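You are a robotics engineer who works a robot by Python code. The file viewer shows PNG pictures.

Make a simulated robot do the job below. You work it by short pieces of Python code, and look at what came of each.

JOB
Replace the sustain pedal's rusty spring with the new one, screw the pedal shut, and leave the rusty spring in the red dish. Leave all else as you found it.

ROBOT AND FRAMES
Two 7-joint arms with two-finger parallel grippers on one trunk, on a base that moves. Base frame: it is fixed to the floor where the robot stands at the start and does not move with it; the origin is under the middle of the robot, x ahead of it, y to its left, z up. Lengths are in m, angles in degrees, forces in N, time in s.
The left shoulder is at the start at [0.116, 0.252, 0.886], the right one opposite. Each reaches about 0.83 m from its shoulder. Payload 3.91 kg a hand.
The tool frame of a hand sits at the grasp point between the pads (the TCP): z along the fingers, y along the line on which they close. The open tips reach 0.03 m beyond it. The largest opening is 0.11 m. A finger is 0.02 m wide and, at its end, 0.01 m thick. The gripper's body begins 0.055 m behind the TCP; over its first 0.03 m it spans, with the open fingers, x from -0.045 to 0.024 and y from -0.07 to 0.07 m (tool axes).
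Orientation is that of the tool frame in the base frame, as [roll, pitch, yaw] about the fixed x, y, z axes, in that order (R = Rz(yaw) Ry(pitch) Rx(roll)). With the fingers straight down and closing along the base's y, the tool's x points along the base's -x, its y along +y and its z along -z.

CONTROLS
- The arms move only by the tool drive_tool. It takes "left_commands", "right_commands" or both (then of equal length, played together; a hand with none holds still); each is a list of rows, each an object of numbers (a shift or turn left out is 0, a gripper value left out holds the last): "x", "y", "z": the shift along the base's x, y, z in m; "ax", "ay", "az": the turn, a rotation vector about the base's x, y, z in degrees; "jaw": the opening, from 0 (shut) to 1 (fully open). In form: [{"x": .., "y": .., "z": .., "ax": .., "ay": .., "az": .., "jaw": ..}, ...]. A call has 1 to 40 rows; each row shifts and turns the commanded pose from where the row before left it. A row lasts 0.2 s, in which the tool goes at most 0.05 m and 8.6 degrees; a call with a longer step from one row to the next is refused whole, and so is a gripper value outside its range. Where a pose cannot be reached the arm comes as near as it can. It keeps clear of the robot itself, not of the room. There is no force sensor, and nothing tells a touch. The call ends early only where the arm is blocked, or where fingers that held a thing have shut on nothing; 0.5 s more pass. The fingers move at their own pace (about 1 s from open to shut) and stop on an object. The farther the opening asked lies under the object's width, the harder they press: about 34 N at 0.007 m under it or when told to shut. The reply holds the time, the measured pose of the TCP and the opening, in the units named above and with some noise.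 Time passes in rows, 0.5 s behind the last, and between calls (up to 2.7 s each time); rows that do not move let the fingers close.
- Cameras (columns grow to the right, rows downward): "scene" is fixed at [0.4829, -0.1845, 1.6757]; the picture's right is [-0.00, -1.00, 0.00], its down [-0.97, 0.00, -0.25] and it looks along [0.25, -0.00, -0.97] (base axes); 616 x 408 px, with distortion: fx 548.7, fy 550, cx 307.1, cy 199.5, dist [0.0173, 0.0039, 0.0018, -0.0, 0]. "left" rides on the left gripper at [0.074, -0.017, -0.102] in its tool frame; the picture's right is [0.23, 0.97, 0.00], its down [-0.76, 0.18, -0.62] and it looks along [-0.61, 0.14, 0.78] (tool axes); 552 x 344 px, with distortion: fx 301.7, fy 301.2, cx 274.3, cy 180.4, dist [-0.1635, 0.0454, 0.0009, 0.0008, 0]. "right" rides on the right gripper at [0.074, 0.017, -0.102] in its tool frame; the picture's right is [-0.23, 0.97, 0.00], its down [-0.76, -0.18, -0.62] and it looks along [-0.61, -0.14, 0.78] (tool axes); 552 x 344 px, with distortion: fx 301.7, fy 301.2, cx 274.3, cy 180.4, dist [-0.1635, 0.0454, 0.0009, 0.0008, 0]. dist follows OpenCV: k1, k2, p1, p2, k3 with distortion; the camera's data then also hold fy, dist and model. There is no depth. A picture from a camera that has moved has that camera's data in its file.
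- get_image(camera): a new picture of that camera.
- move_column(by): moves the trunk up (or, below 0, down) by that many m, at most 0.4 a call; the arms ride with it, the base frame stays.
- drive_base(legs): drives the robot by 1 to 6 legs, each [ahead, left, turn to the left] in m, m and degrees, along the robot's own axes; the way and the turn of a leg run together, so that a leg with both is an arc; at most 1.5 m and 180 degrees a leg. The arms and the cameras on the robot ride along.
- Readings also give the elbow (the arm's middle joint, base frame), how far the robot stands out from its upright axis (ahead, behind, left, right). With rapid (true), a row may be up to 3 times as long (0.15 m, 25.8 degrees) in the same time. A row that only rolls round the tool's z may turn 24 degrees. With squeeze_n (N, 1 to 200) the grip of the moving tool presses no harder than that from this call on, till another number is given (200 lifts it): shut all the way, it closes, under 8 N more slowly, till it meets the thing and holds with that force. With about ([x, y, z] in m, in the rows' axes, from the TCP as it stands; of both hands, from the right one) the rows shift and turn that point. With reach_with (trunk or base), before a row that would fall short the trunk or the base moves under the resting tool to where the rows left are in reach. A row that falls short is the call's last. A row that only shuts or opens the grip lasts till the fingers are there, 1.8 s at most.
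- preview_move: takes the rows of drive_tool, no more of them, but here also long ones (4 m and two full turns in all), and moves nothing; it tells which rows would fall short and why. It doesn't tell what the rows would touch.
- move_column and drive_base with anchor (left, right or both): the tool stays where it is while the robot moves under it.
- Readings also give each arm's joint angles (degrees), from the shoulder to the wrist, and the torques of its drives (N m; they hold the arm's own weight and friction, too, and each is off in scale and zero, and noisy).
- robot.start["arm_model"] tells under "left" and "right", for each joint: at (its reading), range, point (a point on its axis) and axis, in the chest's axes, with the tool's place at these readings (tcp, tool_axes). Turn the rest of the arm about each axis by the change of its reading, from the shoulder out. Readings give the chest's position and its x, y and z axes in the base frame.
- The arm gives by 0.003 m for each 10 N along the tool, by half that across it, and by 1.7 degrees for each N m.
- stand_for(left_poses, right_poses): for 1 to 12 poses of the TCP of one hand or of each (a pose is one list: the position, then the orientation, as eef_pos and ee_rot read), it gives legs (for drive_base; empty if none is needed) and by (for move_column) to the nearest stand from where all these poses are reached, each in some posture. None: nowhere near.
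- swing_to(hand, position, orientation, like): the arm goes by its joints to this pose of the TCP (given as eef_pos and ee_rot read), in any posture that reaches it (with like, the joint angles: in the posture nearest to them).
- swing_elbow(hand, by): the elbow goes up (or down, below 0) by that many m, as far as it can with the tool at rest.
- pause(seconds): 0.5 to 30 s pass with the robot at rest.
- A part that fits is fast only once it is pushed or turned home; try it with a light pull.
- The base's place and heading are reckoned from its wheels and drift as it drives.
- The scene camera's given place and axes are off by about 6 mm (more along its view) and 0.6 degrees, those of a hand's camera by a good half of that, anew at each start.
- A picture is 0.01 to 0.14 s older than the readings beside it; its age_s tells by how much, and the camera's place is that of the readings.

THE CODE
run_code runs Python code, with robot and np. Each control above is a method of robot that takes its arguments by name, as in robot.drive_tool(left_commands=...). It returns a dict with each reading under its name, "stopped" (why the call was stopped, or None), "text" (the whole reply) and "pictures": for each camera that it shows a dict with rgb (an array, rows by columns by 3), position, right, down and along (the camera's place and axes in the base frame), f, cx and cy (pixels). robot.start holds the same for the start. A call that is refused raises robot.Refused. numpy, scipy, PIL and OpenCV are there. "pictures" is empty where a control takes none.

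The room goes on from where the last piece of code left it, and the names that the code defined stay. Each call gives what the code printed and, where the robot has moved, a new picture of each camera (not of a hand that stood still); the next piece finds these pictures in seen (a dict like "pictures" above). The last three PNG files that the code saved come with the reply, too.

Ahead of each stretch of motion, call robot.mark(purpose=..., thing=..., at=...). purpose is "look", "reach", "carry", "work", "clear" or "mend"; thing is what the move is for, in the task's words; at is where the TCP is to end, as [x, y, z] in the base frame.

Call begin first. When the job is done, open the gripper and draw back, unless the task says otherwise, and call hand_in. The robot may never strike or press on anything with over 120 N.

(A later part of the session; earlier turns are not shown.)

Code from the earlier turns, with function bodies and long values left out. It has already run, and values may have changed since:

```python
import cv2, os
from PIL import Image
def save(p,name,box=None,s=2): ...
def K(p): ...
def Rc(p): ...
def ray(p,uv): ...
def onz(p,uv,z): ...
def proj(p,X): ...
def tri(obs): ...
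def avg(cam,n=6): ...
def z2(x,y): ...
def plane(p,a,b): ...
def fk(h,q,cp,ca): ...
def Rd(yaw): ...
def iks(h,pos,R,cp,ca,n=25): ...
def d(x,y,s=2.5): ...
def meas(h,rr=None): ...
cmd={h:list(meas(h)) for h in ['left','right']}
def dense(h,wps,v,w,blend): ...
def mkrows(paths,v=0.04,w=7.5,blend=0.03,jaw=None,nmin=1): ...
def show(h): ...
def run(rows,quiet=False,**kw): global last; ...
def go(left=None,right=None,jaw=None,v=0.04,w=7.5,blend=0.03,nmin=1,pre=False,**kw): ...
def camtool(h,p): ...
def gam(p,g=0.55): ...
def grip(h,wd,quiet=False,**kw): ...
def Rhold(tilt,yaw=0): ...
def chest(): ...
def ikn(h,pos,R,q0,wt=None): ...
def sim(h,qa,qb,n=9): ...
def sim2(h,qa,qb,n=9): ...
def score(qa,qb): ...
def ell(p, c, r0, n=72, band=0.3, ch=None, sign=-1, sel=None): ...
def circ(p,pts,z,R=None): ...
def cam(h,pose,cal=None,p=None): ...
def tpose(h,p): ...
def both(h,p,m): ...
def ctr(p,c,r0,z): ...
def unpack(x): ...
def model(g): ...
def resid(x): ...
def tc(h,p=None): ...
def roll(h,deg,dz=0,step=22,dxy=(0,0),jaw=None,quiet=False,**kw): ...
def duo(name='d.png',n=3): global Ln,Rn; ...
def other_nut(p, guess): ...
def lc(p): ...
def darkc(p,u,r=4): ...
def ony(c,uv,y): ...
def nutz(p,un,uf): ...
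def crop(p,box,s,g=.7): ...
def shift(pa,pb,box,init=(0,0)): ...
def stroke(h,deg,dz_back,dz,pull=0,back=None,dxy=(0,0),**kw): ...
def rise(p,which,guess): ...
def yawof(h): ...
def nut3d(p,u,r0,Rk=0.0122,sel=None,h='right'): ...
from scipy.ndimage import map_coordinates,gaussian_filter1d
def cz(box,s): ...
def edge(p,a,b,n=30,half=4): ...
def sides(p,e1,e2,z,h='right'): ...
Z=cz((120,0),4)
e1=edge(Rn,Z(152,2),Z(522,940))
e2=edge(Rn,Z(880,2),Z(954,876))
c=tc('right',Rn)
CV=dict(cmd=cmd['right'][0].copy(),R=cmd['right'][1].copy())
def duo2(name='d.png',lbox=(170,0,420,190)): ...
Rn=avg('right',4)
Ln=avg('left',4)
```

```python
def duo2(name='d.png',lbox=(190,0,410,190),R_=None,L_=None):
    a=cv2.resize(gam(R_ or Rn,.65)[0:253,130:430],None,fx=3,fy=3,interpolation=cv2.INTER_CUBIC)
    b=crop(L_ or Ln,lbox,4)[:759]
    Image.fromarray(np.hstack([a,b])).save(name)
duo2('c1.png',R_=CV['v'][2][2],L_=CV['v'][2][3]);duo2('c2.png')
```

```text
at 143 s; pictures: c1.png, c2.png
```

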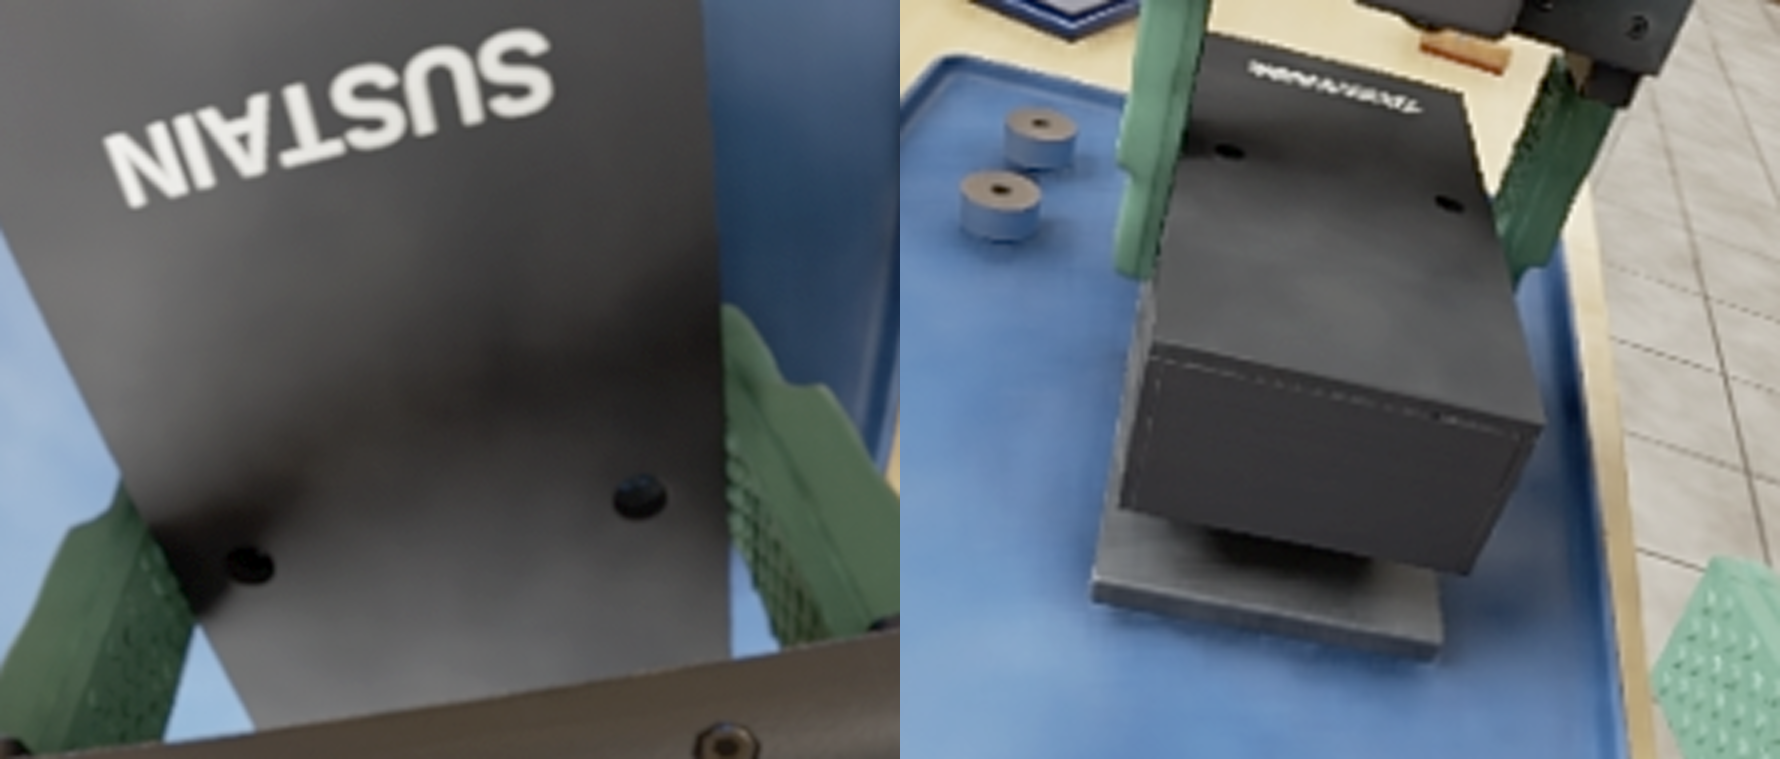

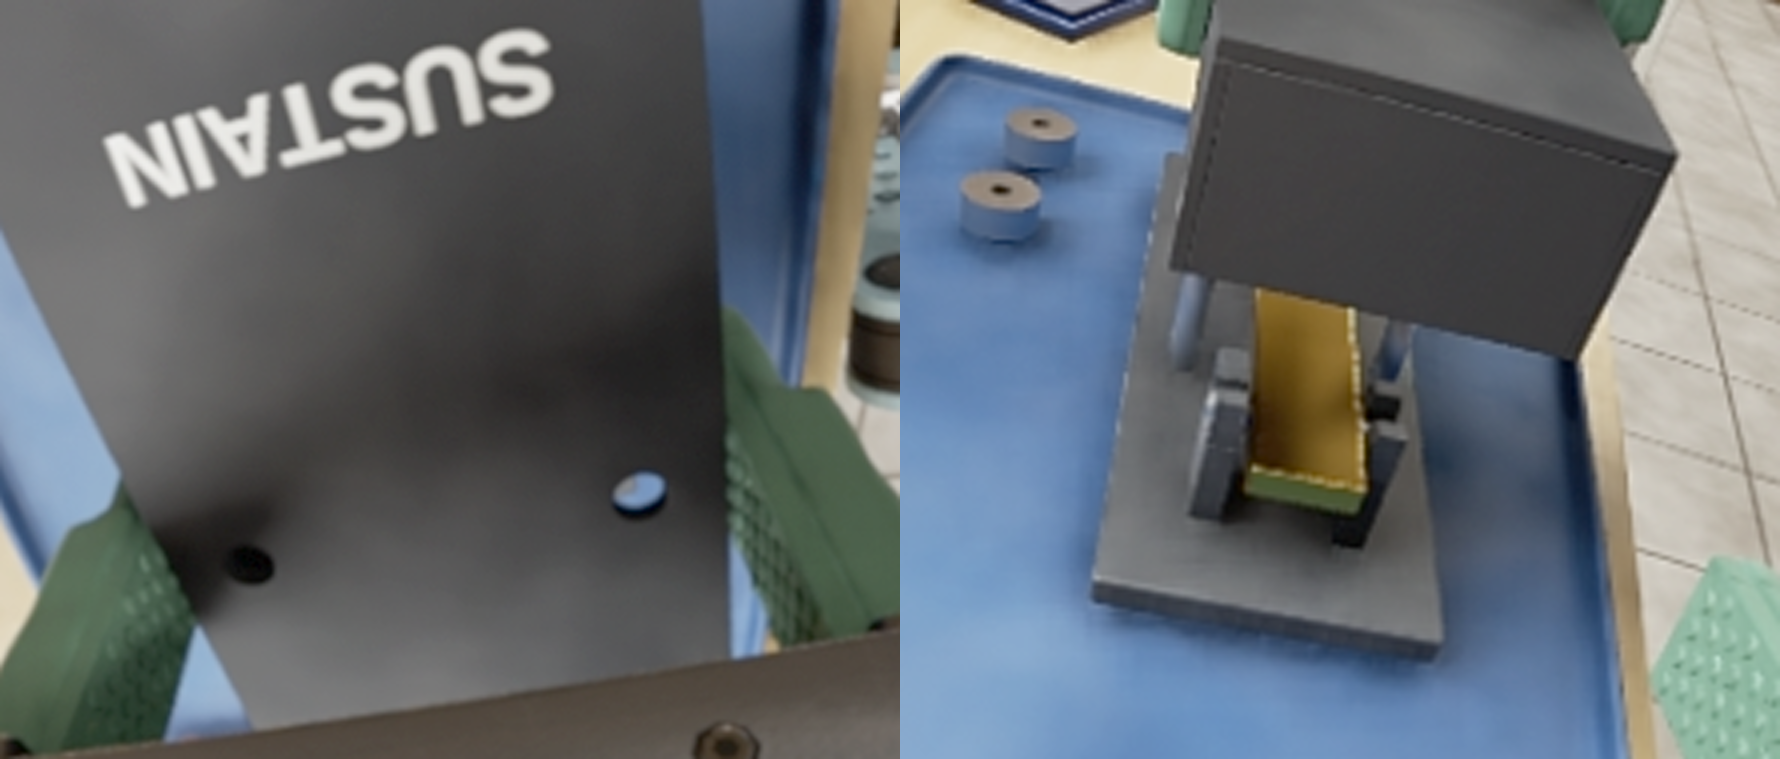

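```python
CP=np.array([0.605,-0.14,0.8225])
kw=dict(right=[([0.588,0.29,0.92],None),([CP[0],CP[1],0.90],None),(CP+[0,0,0.008],None,0.03),(CP,None,0.005)],blend=0.04)
go(pre=True,**kw);go(**kw)
Rn=avg('right',4);Rcp=Rn;print(shift(CV['v'][2][2],Rn,(160,8,320,72)))
```

```text
19 rows: every row is in reach
right pos [ 0.605  -0.1406  0.8232] err mm [ 0.  -0.6  0.7] rot [-180.0, -0.1, -89.2] rerr [-0.1 -0.   0. ] w 0.0796 
   q [-42.2, 95.0, 45.6, 90.8, 91.5, -66.4, -86.4] tq [11.02, 8.24, 6.7, -0.34, 0.3, -0.09, -0.19] chest z 1.1453
[ 0.0186 -0.011 ]
at 147 s; pictures: scene, right
```

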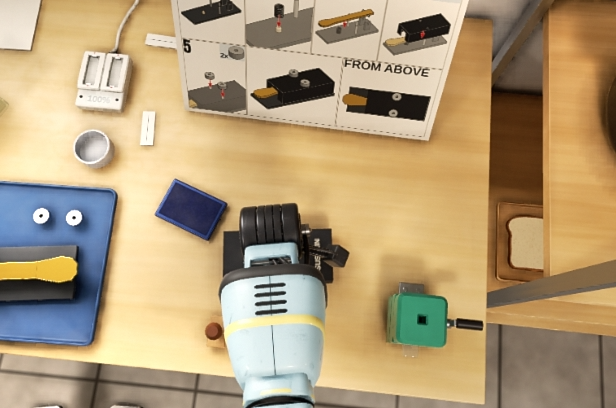

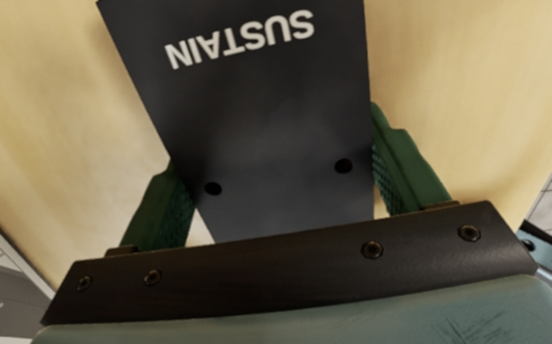

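```python
run({'right':[dict(z=-0.0012),dict(jaw=0.098/0.11)]})
CP=cmd['right'][0].copy();CPm=meas('right')[0]
Rn=avg('right',4);Rcp2=Rn;print(shift(Rcp,Rn,(160,8,320,72)),shift(Rcp,Rn,(200,178,226,200)),shift(Rcp,Rn,(330,154,356,178)))
Ln=avg('left',8);Llev=Ln;save(gam(Ln,.65),'l.png',(200,10,380,180),s=7)
Sn=avg('scene',6);Slev=Sn;save(gam(Sn,.65),'s.png',(0,180,130,350),s=6)
```

```text
right pos [ 0.6047 -0.1413  0.8198] err mm [-0.3 -1.3 -1.5] rot [-180.0, -0.1, -89.2] rerr [-0.1 -0.   0. ] w 0.0973 
   q [-42.3, 95.1, 45.5, 90.7, 91.6, -66.1, -86.4] tq [11.49, 7.2, 6.7, -0.19, 0.16, -0.2, -0.08] chest z 1.1454
[-0.6413 -2.4256] [-0.4787 -3.339 ] [-2.4665 -2.9455]
at 148 s; pictures: scene, right, l.png, s.png
```

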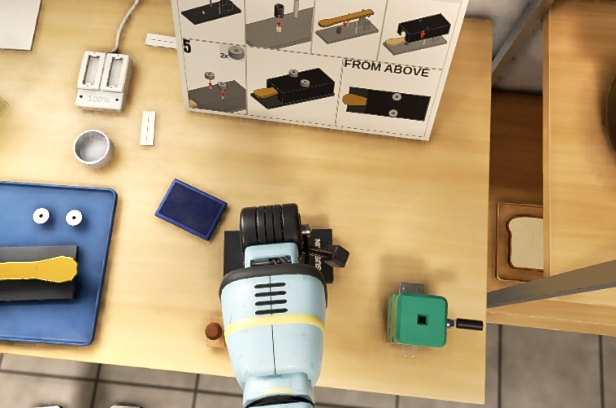

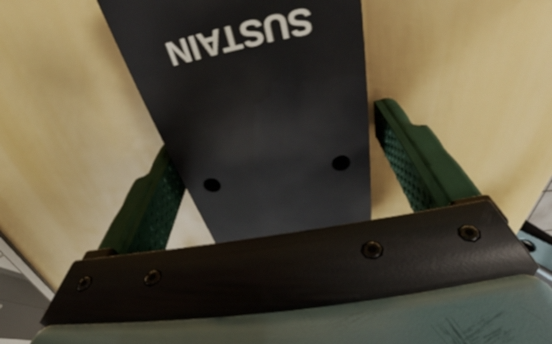

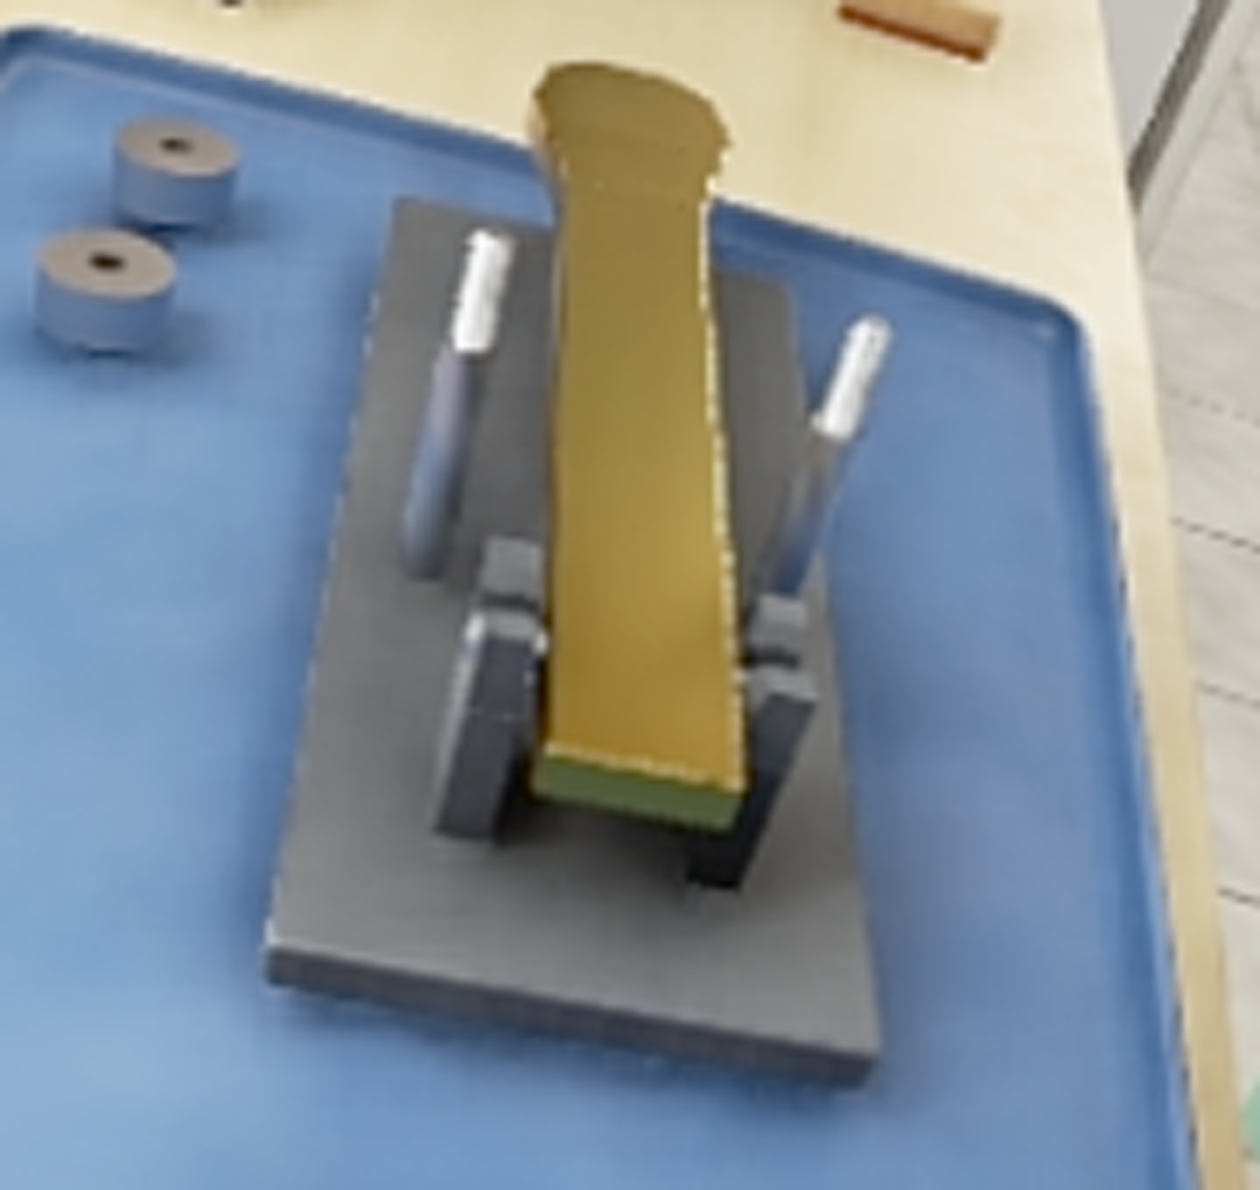

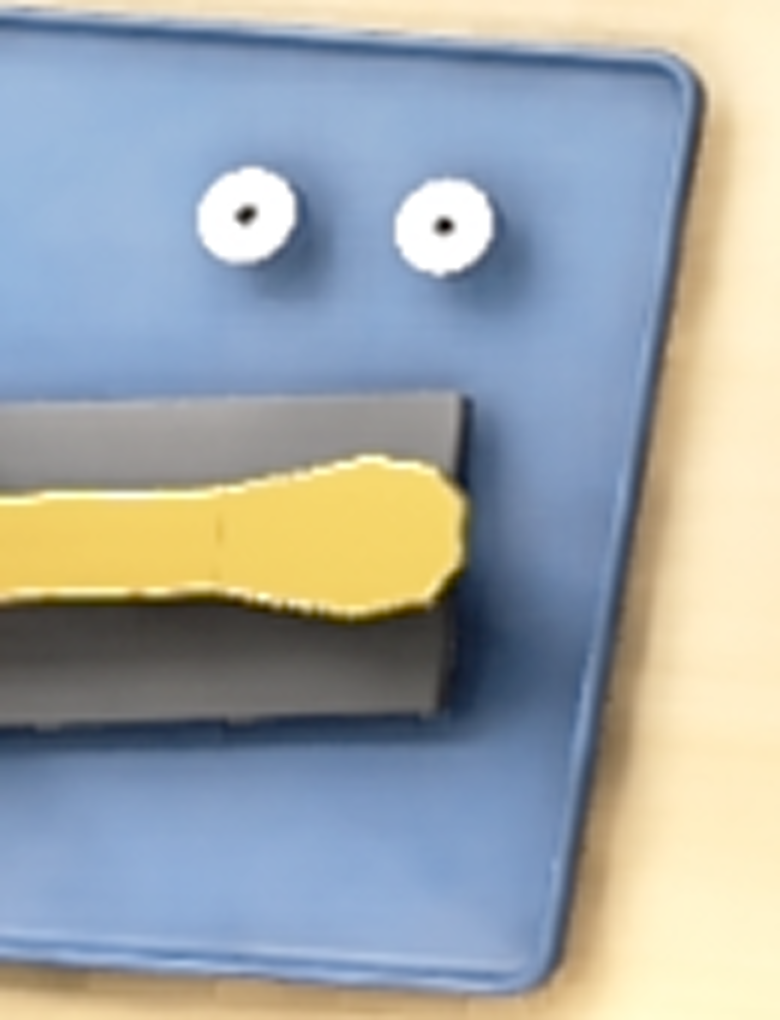

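```python
robot.mark(purpose='reach',thing='pedal lever',at=[0.587,0.28,0.843])
rows=mkrows({'right':[(CP+[0,0,0.055],None,0.025),(CP+[0,0.02,0.085],None),([0.587,0.25,0.91],None),([0.587,0.28,0.895],None)]},blend=0.02)
for i,r_ in enumerate(rows['right']):
    if i>=6: r_['jaw']=0.044/0.11
print(robot.preview_move(right_commands=rows['right']+[dict(z=-.05)])['text'])
run(rows)
Rn=avg('right',6);Rl0=Rn;pl0=both('right',Rn,meas('right'));save(gam(Rn,.7),'r.png',(140,0,420,250),s=4.5)
```

```text
every row is in reach
right pos [0.5867 0.2814 0.8942] err mm [-0.3  1.4 -0.8] rot [-179.9, -0.3, -89.3] rerr [-0.3 -0.1 -0.1] w 0.0443 
   q [-48.4, 138.7, 63.2, 128.6, 87.9, -70.2, -5.9] tq [17.27, 1.68, 5.84, 0.64, 0.07, -0.09, -0.05] chest z 1.1454
at 151 s; pictures: scene, right, r.png
```

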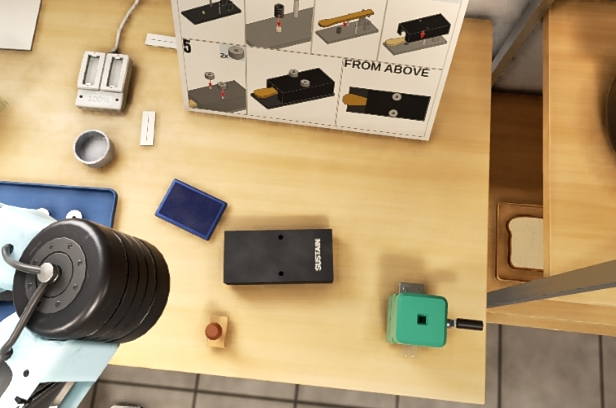

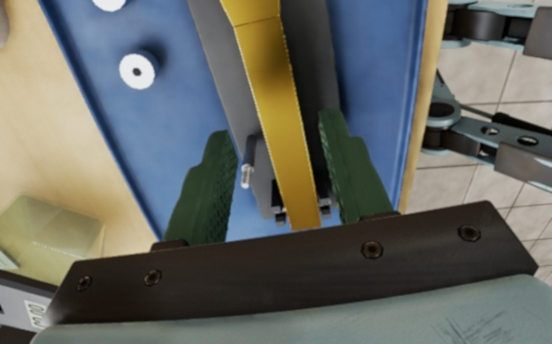

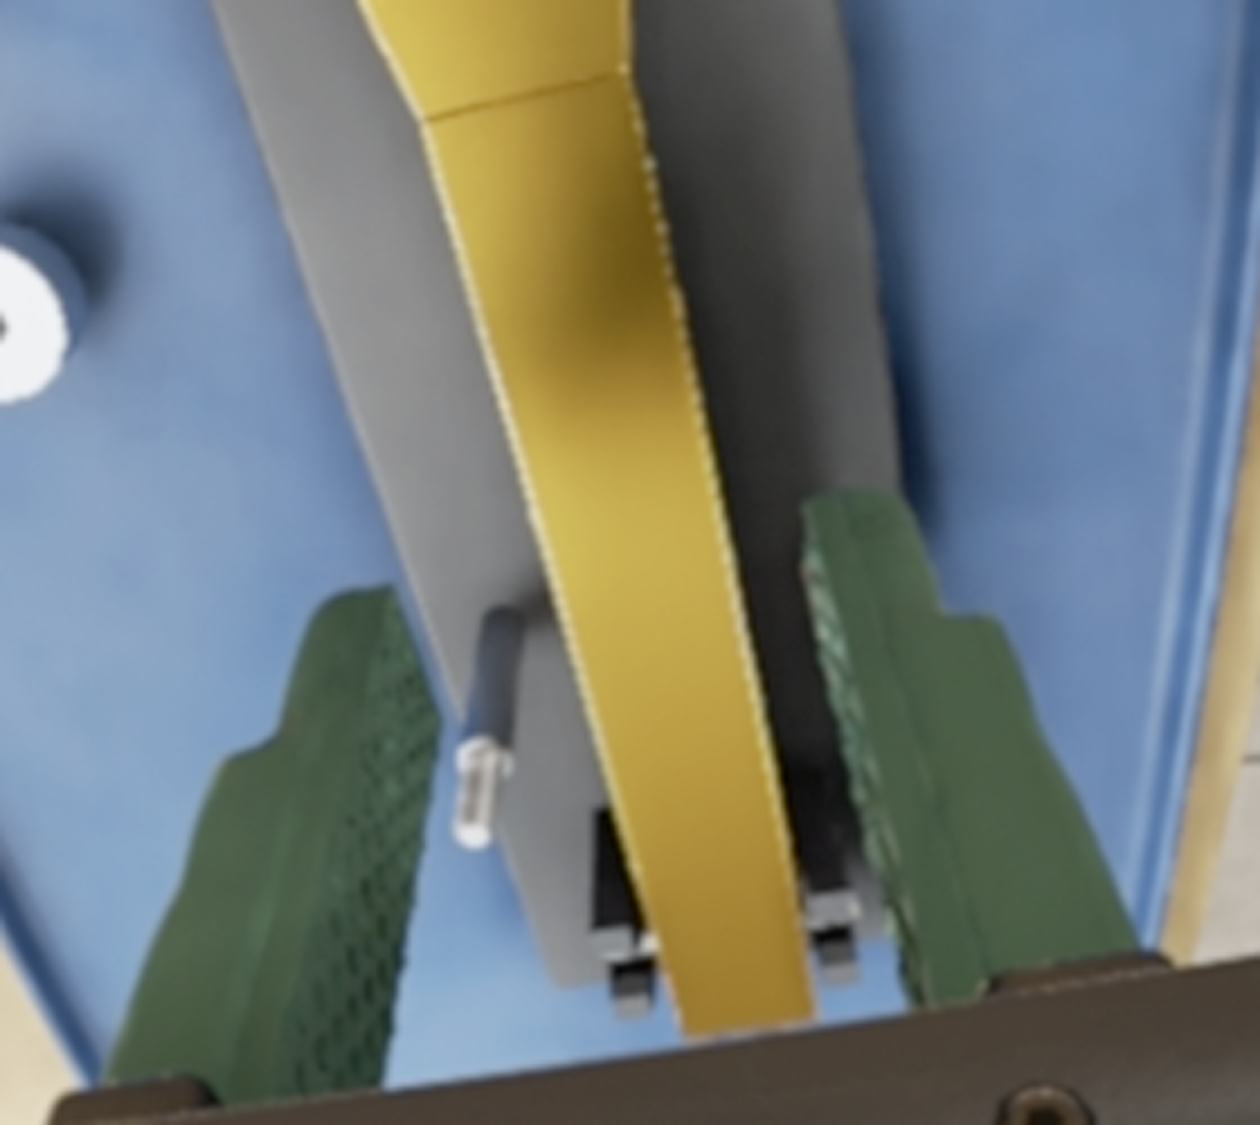

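```python
Z=cz((140,0),4.5);ZL=cz((200,10),7)
cr=cam('right',pl0,None,Rn);cl=lc(Llev)
for n,a,b in [('rear far',Z(687,1036),ZL(547,748)),('rear near',Z(817,1018),ZL(747,790)),('neck far',Z(424,123),ZL(562,182)),('neck near',Z(628,70),ZL(709,205)),('stud',Z(472,832),ZL(492,240)),('crad far rear',Z(632,1007),ZL(510,630)),('crad far front',Z(612,940),ZL(512,570)),('base rear',Z(553,988),ZL(268,938))]:
    print(n,tri([(cr,a),(cl,b)]))
e1=edge(Rn,Z(424,130),Z(682,1030));e2=edge(Rn,Z(634,80),Z(818,1010))
for z in [.064,.067,.07]: print(sides(Rn,e1,e2,z))
print(pl0[0])
```

```text
rear far (array([0.5972, 0.3929, 0.8255]), [0.0007, 0.0007])
rear near (array([0.5724, 0.393 , 0.8257]), [0.0001, 0.0001])
neck far (array([0.6006, 0.2325, 0.8262]), [0.0009, 0.0009])
neck near (array([0.575 , 0.2316, 0.8282]), [0.0, 0.0])
stud (array([0.6147, 0.3173, 0.8527]), [0.0004, 0.0004])
crad far rear (array([0.6042, 0.3777, 0.8309]), [0.0004, 0.0004])
crad far front (array([0.6045, 0.3624, 0.8296]), [0.0003, 0.0003])
base rear (array([0.6266, 0.4048, 0.7958]), [0.0007, 0.0007])
z 0.0640 slopes deg 0.01 -0.22  y0 -0.0118 0.0135 mid 0.0008 width 0.0253
z 0.0670 slopes deg 0.01 -0.22  y0 -0.0123 0.0134 mid 0.0005 width 0.0257
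z 0.0700 slopes deg 0.01 -0.22  y0 -0.0128 0.0134 mid 0.0003 width 0.0262
[0.5869 0.2814 0.8943]
at 151 s; pictures: none, as the robot has not moved
```

```python
go(right=[(cmd['right'][0]+[-0.0005,0,-0.055],None)],v=0.02)
grip('right',0)
LV=dict(cmd=cmd['right'][0].copy(),R=cmd['right'][1].copy());Rn=avg('right',6);Ln=avg('left',6);LV['v']=[(0,both('right',Rn,meas('right')),Rn,Ln)];duo2('c1.png')
robot.mark(purpose='carry',thing='pedal lever',at=[0.58,0.0,0.9])
go(right=[(LV['cmd']+[0,0,0.004],None)],v=0.002)
Rn=avg('right',4);Ln=avg('left',4);LV['v'].append((.004,both('right',Rn,meas('right')),Rn,Ln));duo2('c2.png')
BASEBOX=(232,135,332,170)
print('base',shift(Llev,Ln,BASEBOX),'lever',shift(Llev,Ln,(280,112,302,130),(0,-3)))
```

```text
right pos [0.5865 0.2801 0.8401] err mm [0.  0.1 0.1] rot [-179.9, -0.1, -89.2] rerr [-0.1 -0.1  0. ] w 0.0443 
   q [-54.8, 140.4, 59.4, 126.0, 79.7, -66.0, -4.1] tq [18.52, -0.19, 5.74, 1.6, 0.08, -0.24, -0.09] chest z 1.1451
right pos [0.5866 0.28   0.8403] err mm [0.1 0.  0.3] rot [-179.9, -0.1, -89.2] rerr [-0.1 -0.1  0. ] w 0.0255 
   q [-54.8, 140.4, 59.4, 126.0, 79.7, -66.0, -4.1] tq [18.78, 0.71, 5.3, 1.43, 0.21, -0.27, -0.05] chest z 1.1451
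right pos [0.5872 0.2806 0.8428] err mm [ 0.7  0.6 -1.2] rot [-179.9, -0.1, -89.3] rerr [-0.1 -0.1 -0.1] w 0.0256 
   q [-54.3, 140.3, 59.5, 126.4, 80.1, -66.2, -4.1] tq [19.45, -0.18, 6.25, 1.69, 0.11, -0.23, -0.03] chest z 1.1451
base [0.2546 0.0279] lever [ 3.6234 -2.3997]
at 154 s; pictures: scene, right, c1.png, c2.png
```

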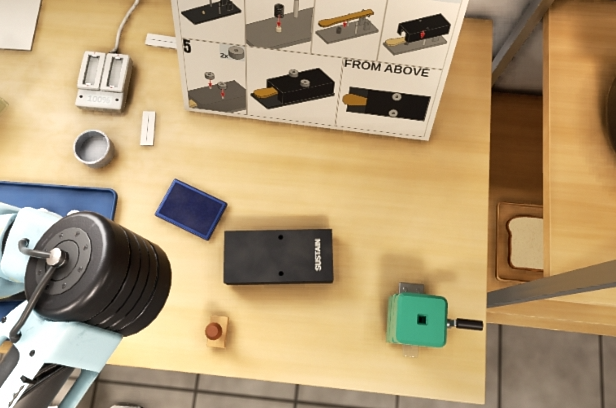

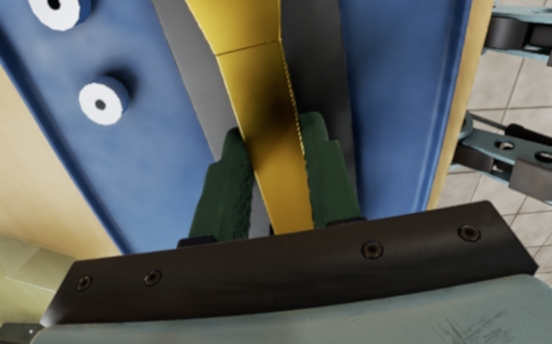

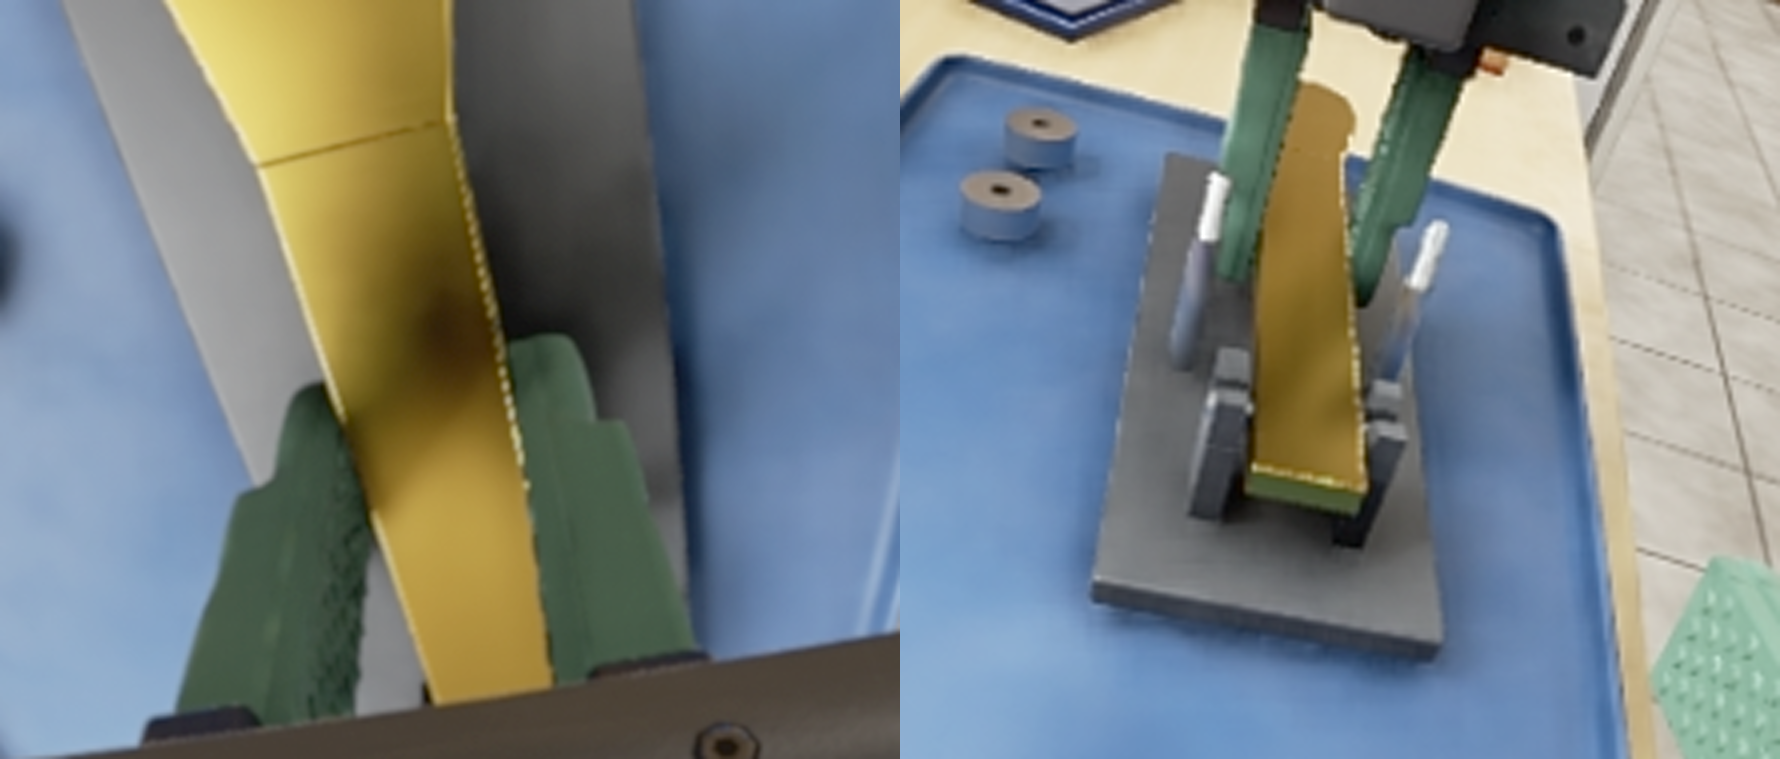

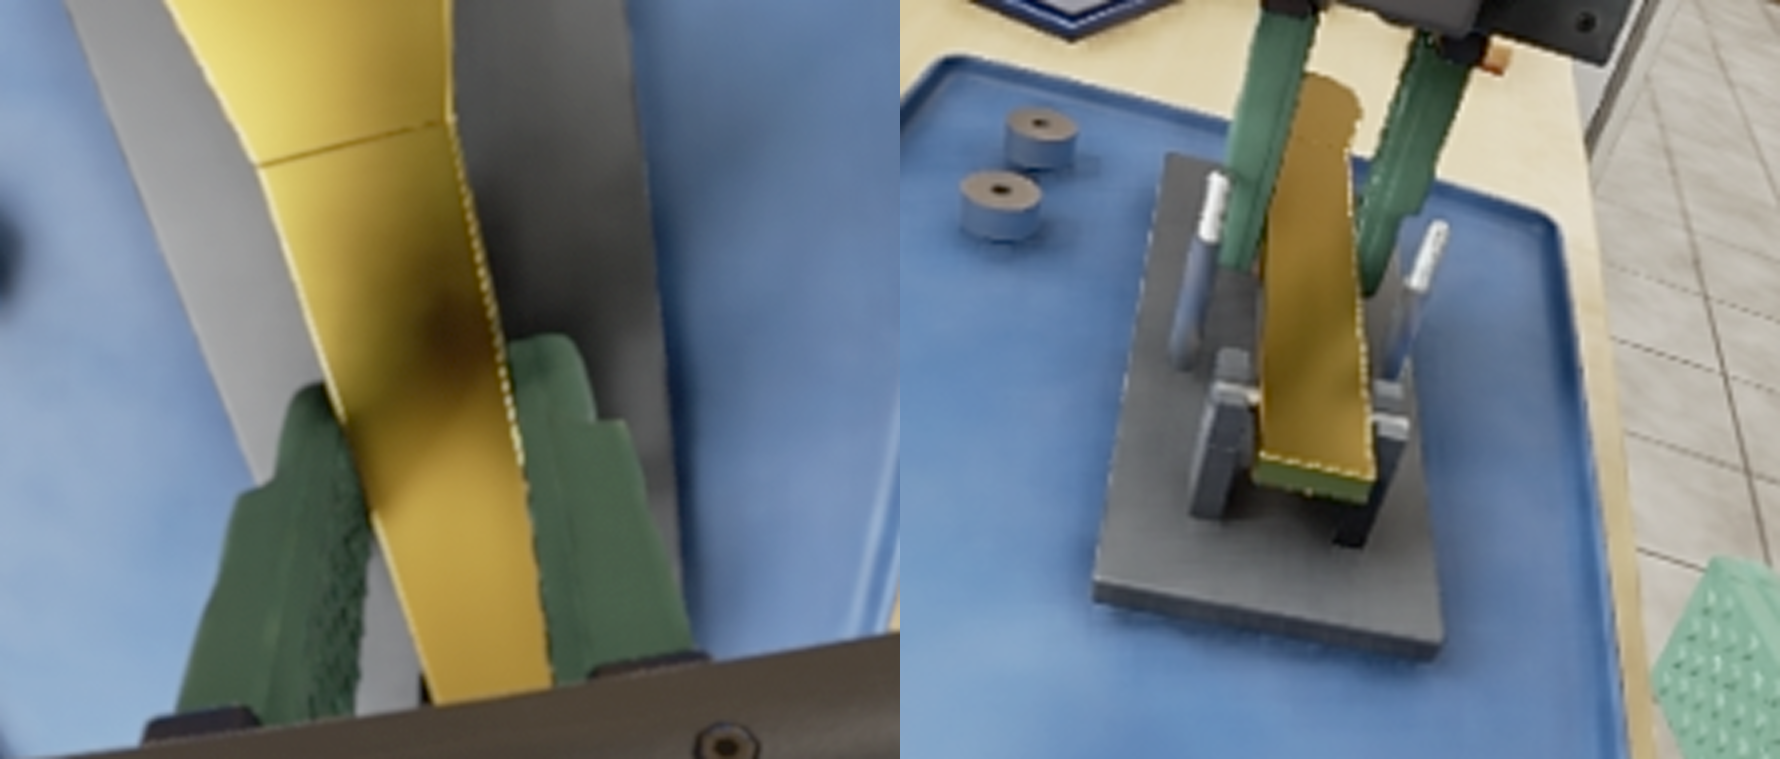

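```python
go(right=[(LV['cmd']+[0,0,0.017],None)],v=0.007)
Rn=avg('right',6);Ln=avg('left',6);LV['v'].append((.017,both('right',Rn,meas('right')),Rn,Ln));duo2('c1.png')
go(right=[(LV['cmd']+[0,0,0.065],None,0.02),([0.59,0.2,0.915],None),([0.6,-0.03,0.92],None)],blend=0.015)
Rn=avg('right',4);Ln=avg('left',8);Lopen=Ln;save(gam(Ln,.65),'l.png',(200,10,380,180),s=7)
Sn=avg('scene',6);Sopen=Sn;save(gam(Sn,.65),'s.png',(0,180,130,350),s=6)
```

```text
right pos [0.5859 0.2807 0.8578] err mm [-0.6  0.7  0.8] rot [-179.9, -0.1, -89.2] rerr [-0.1 -0.1  0. ] w 0.0256 
   q [-52.5, 140.0, 60.2, 127.2, 82.2, -67.0, -4.4] tq [19.4, 0.85, 6.42, 1.19, 0.25, -0.22, -0.13] chest z 1.1451
right pos [ 0.6012 -0.0301  0.9199] err mm [ 1.2 -0.1 -0.1] rot [-179.9, -0.1, -89.2] rerr [-0.1 -0.1  0. ] w 0.0256 
   q [-33.9, 92.7, 55.4, 113.1, 88.9, -84.3, -65.6] tq [11.6, 10.01, 7.75, 0.78, 0.06, -0.17, -0.03] chest z 1.1449
at 158 s; pictures: scene, right, c1.png, l.png, s.png
```

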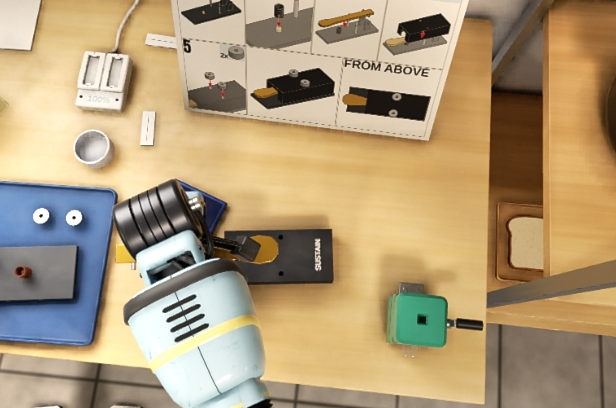

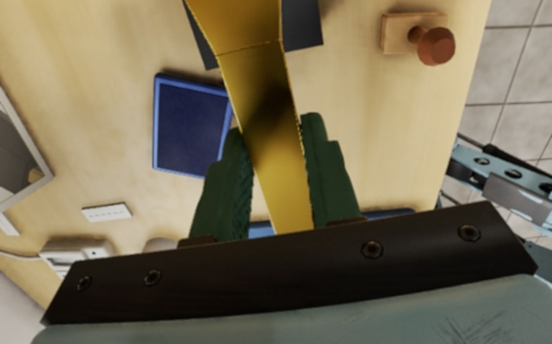

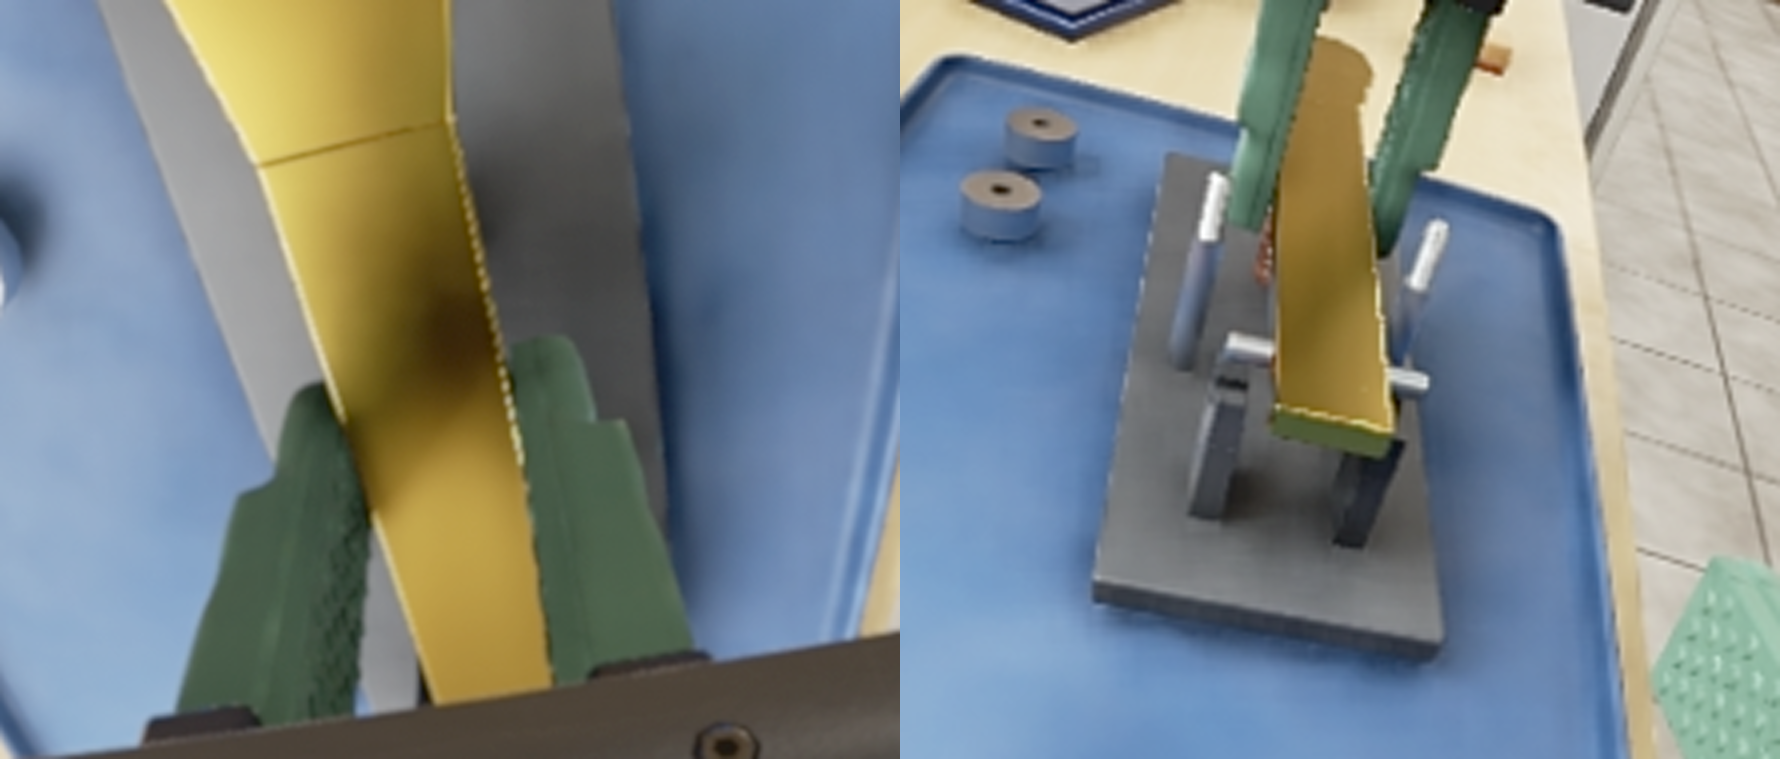

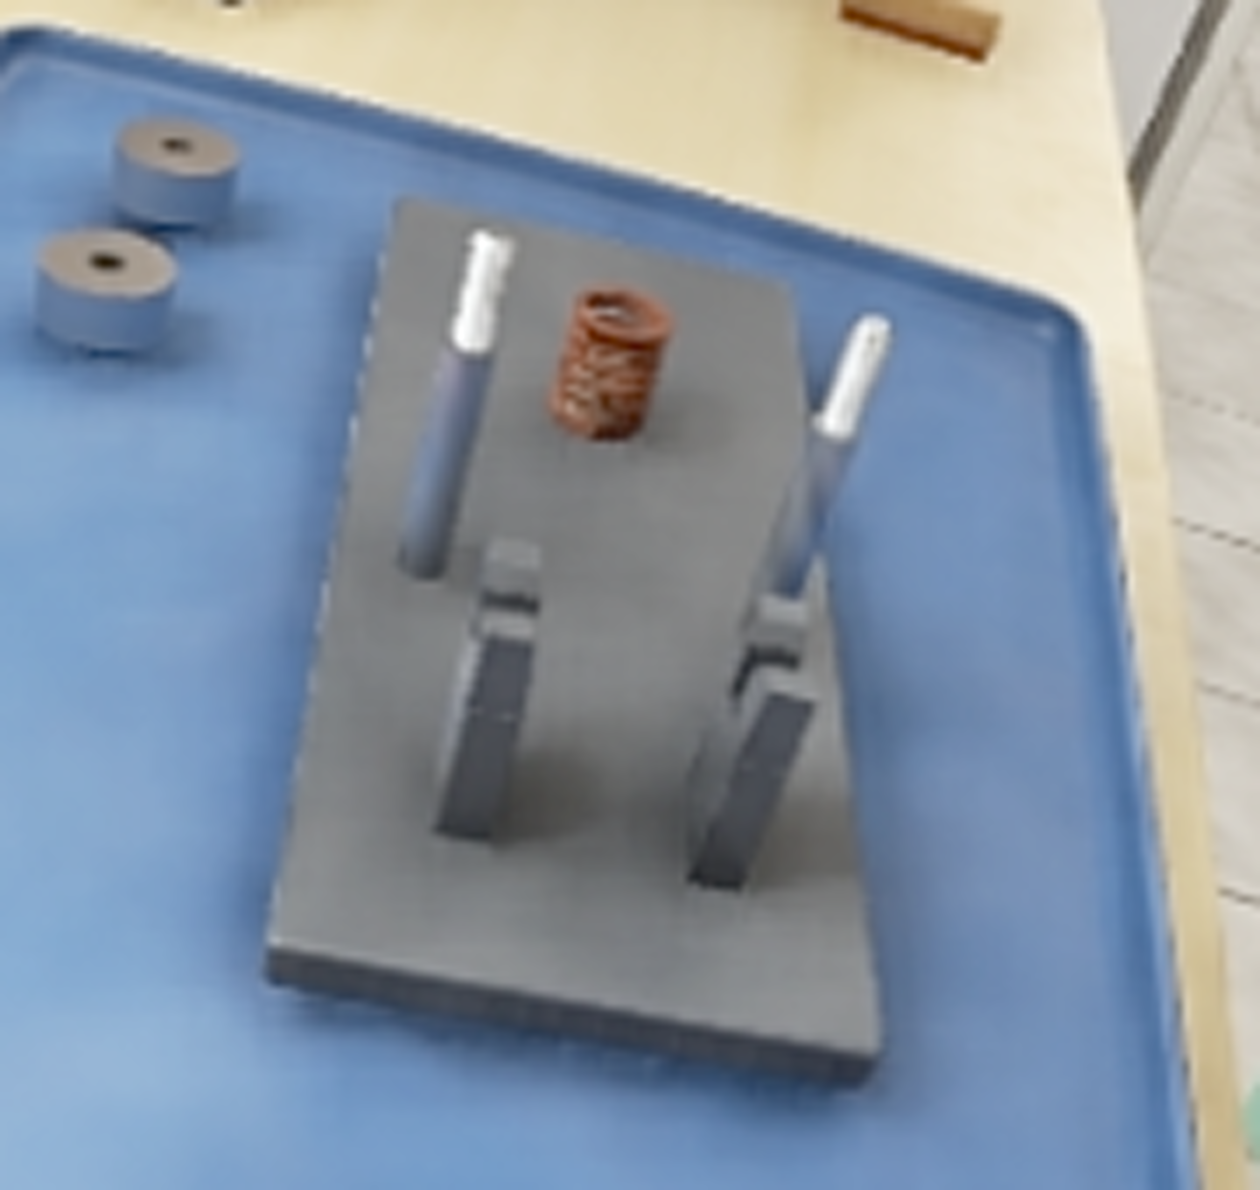

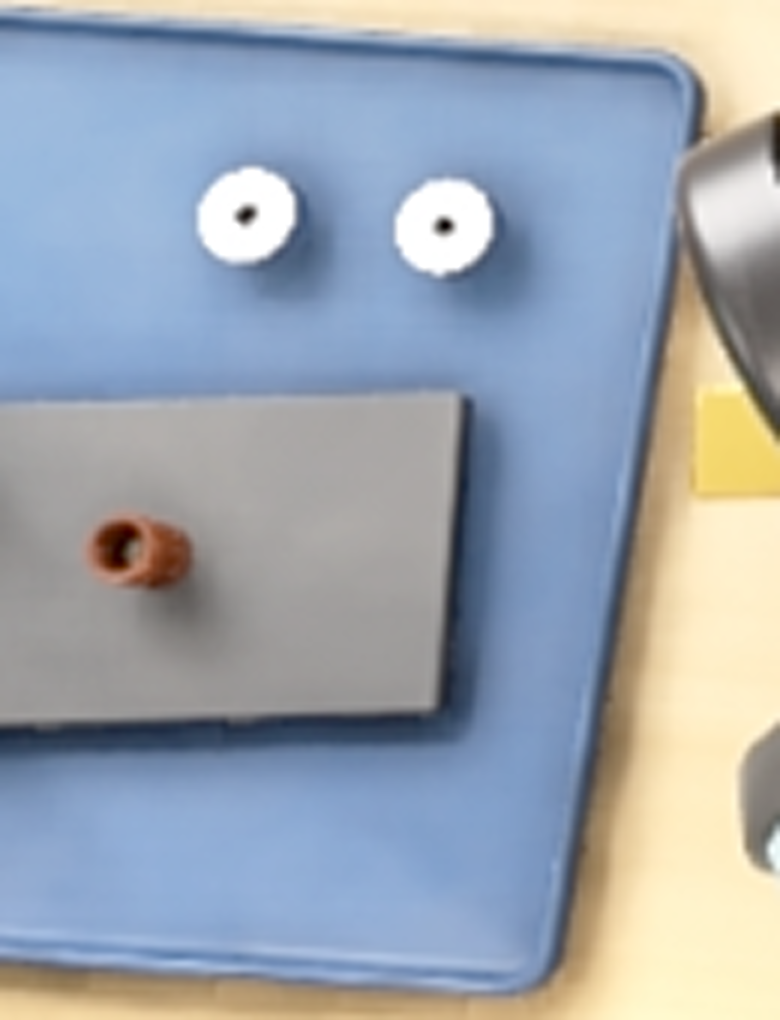

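```python
sp=onz(lc(Lopen),ZL(622,314),.818);print(sp,onz(lc(Lopen),ZL(603,412),.797),onz(lc(Lopen),ZL(572,305),.818),onz(lc(Lopen),ZL(673,324),.818))
LVIEW=[cmd['left'][0].copy(),cmd['left'][1].copy()];show('left')
for tl in [0,8,12]:
    go(left=[([0.595,0.36,0.915],Rhold(30)),([sp[0],sp[1],0.905],Rhold(tl)),([sp[0],sp[1],0.832],None)],pre=True)
    print(ikn('left',np.array([sp[0],sp[1],.832]),Rhold(tl),[100,0,-95,90,-100,84,-10]))
```

```text
[0.5881 0.2605 0.818 ] [0.5862 0.2572 0.797 ] [0.5968 0.2615 0.818 ] [0.579  0.2598 0.818 ]
left pos [0.6104 0.5224 0.9008] err mm [ 0.5  0.6 -0.8] rot [-180.0, -77.7, -90.3] rerr [ 0.1  -0.04 -0.1 ] w 0.1101 
   q [85.7, 56.0, -88.3, 116.1, -26.7, 26.2, -96.1] tq [11.79, 3.27, 7.22, 3.82, 0.32, 0.06, 0.13] chest z 1.1449
14 rows: left hand would fall short: row 12 (row 12: the arm would meet the robot's body; short by 0.009 m and 1.0 degrees; no clear posture reaches the last pose from here; it does with the base -0.071 m ahead and -0.071 to the left; it does with the tool turned by [-11.0, -11.0, 0.0] degrees about the base axes; with reach_with the robot looks for a place from which the rows are in reach)
(array([ 101.8546,  -18.3507,  -94.9699,   71.4785, -103.5291,   85.3786,
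          1.3525]), np.float64(0.0004637460636866603))
13 rows: every row is in reach
(array([ 100.107 ,  -13.2377,  -93.2678,   78.3362, -106.5509,   79.3852,
          2.8131]), np.float64(0.0002806814510161583))
13 rows: every row is in reach
(array([  98.9509,  -10.8163,  -92.4186,   81.3469, -108.2663,   76.398 ,
          3.2302]), np.float64(0.00026858089787770055))
at 158 s; pictures: scene
```

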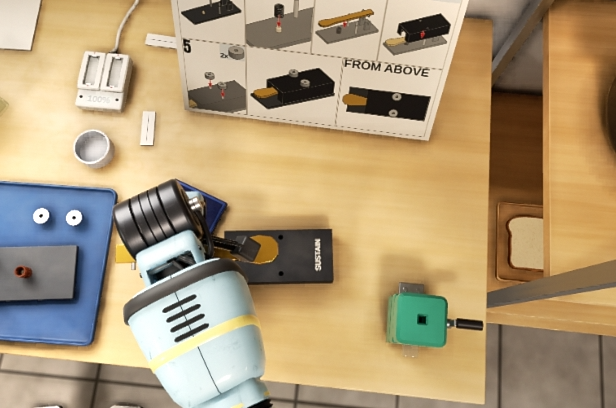

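```python
SP=np.array([0.5873,0.2625,0.831]);RS=Rhold(10)
robot.mark(purpose='reach',thing='rusty spring',at=list(SP))
kw=dict(left=[([0.595,0.36,0.915],Rhold(30)),(SP+[0,0.003,0.08],RS),(SP+[0,0,0.03],None,0.025)],jaw={'left':0.036},blend=0.025)
go(pre=True,**kw);go(**kw)
Ln=avg('left',6);Ls0=Ln;ps0=both('left',Ln,meas('left'));save(gam(Ln,.7),'l.png',(160,40,400,240),s=5)
```

```text
13 rows: every row is in reach
left pos [0.5869 0.262  0.8627] err mm [-0.4 -0.5  1.7] rot [179.9, -10.0, -90.1] rerr [ 0.    0.1  -0.12] w 0.0365 
   q [107.7, -11.9, -95.8, 82.0, -99.2, 75.1, 5.2] tq [16.0, -1.41, 7.59, 2.07, -0.15, -0.32, 0.16] chest z 1.1449
at 162 s; pictures: scene, left, l.png
```

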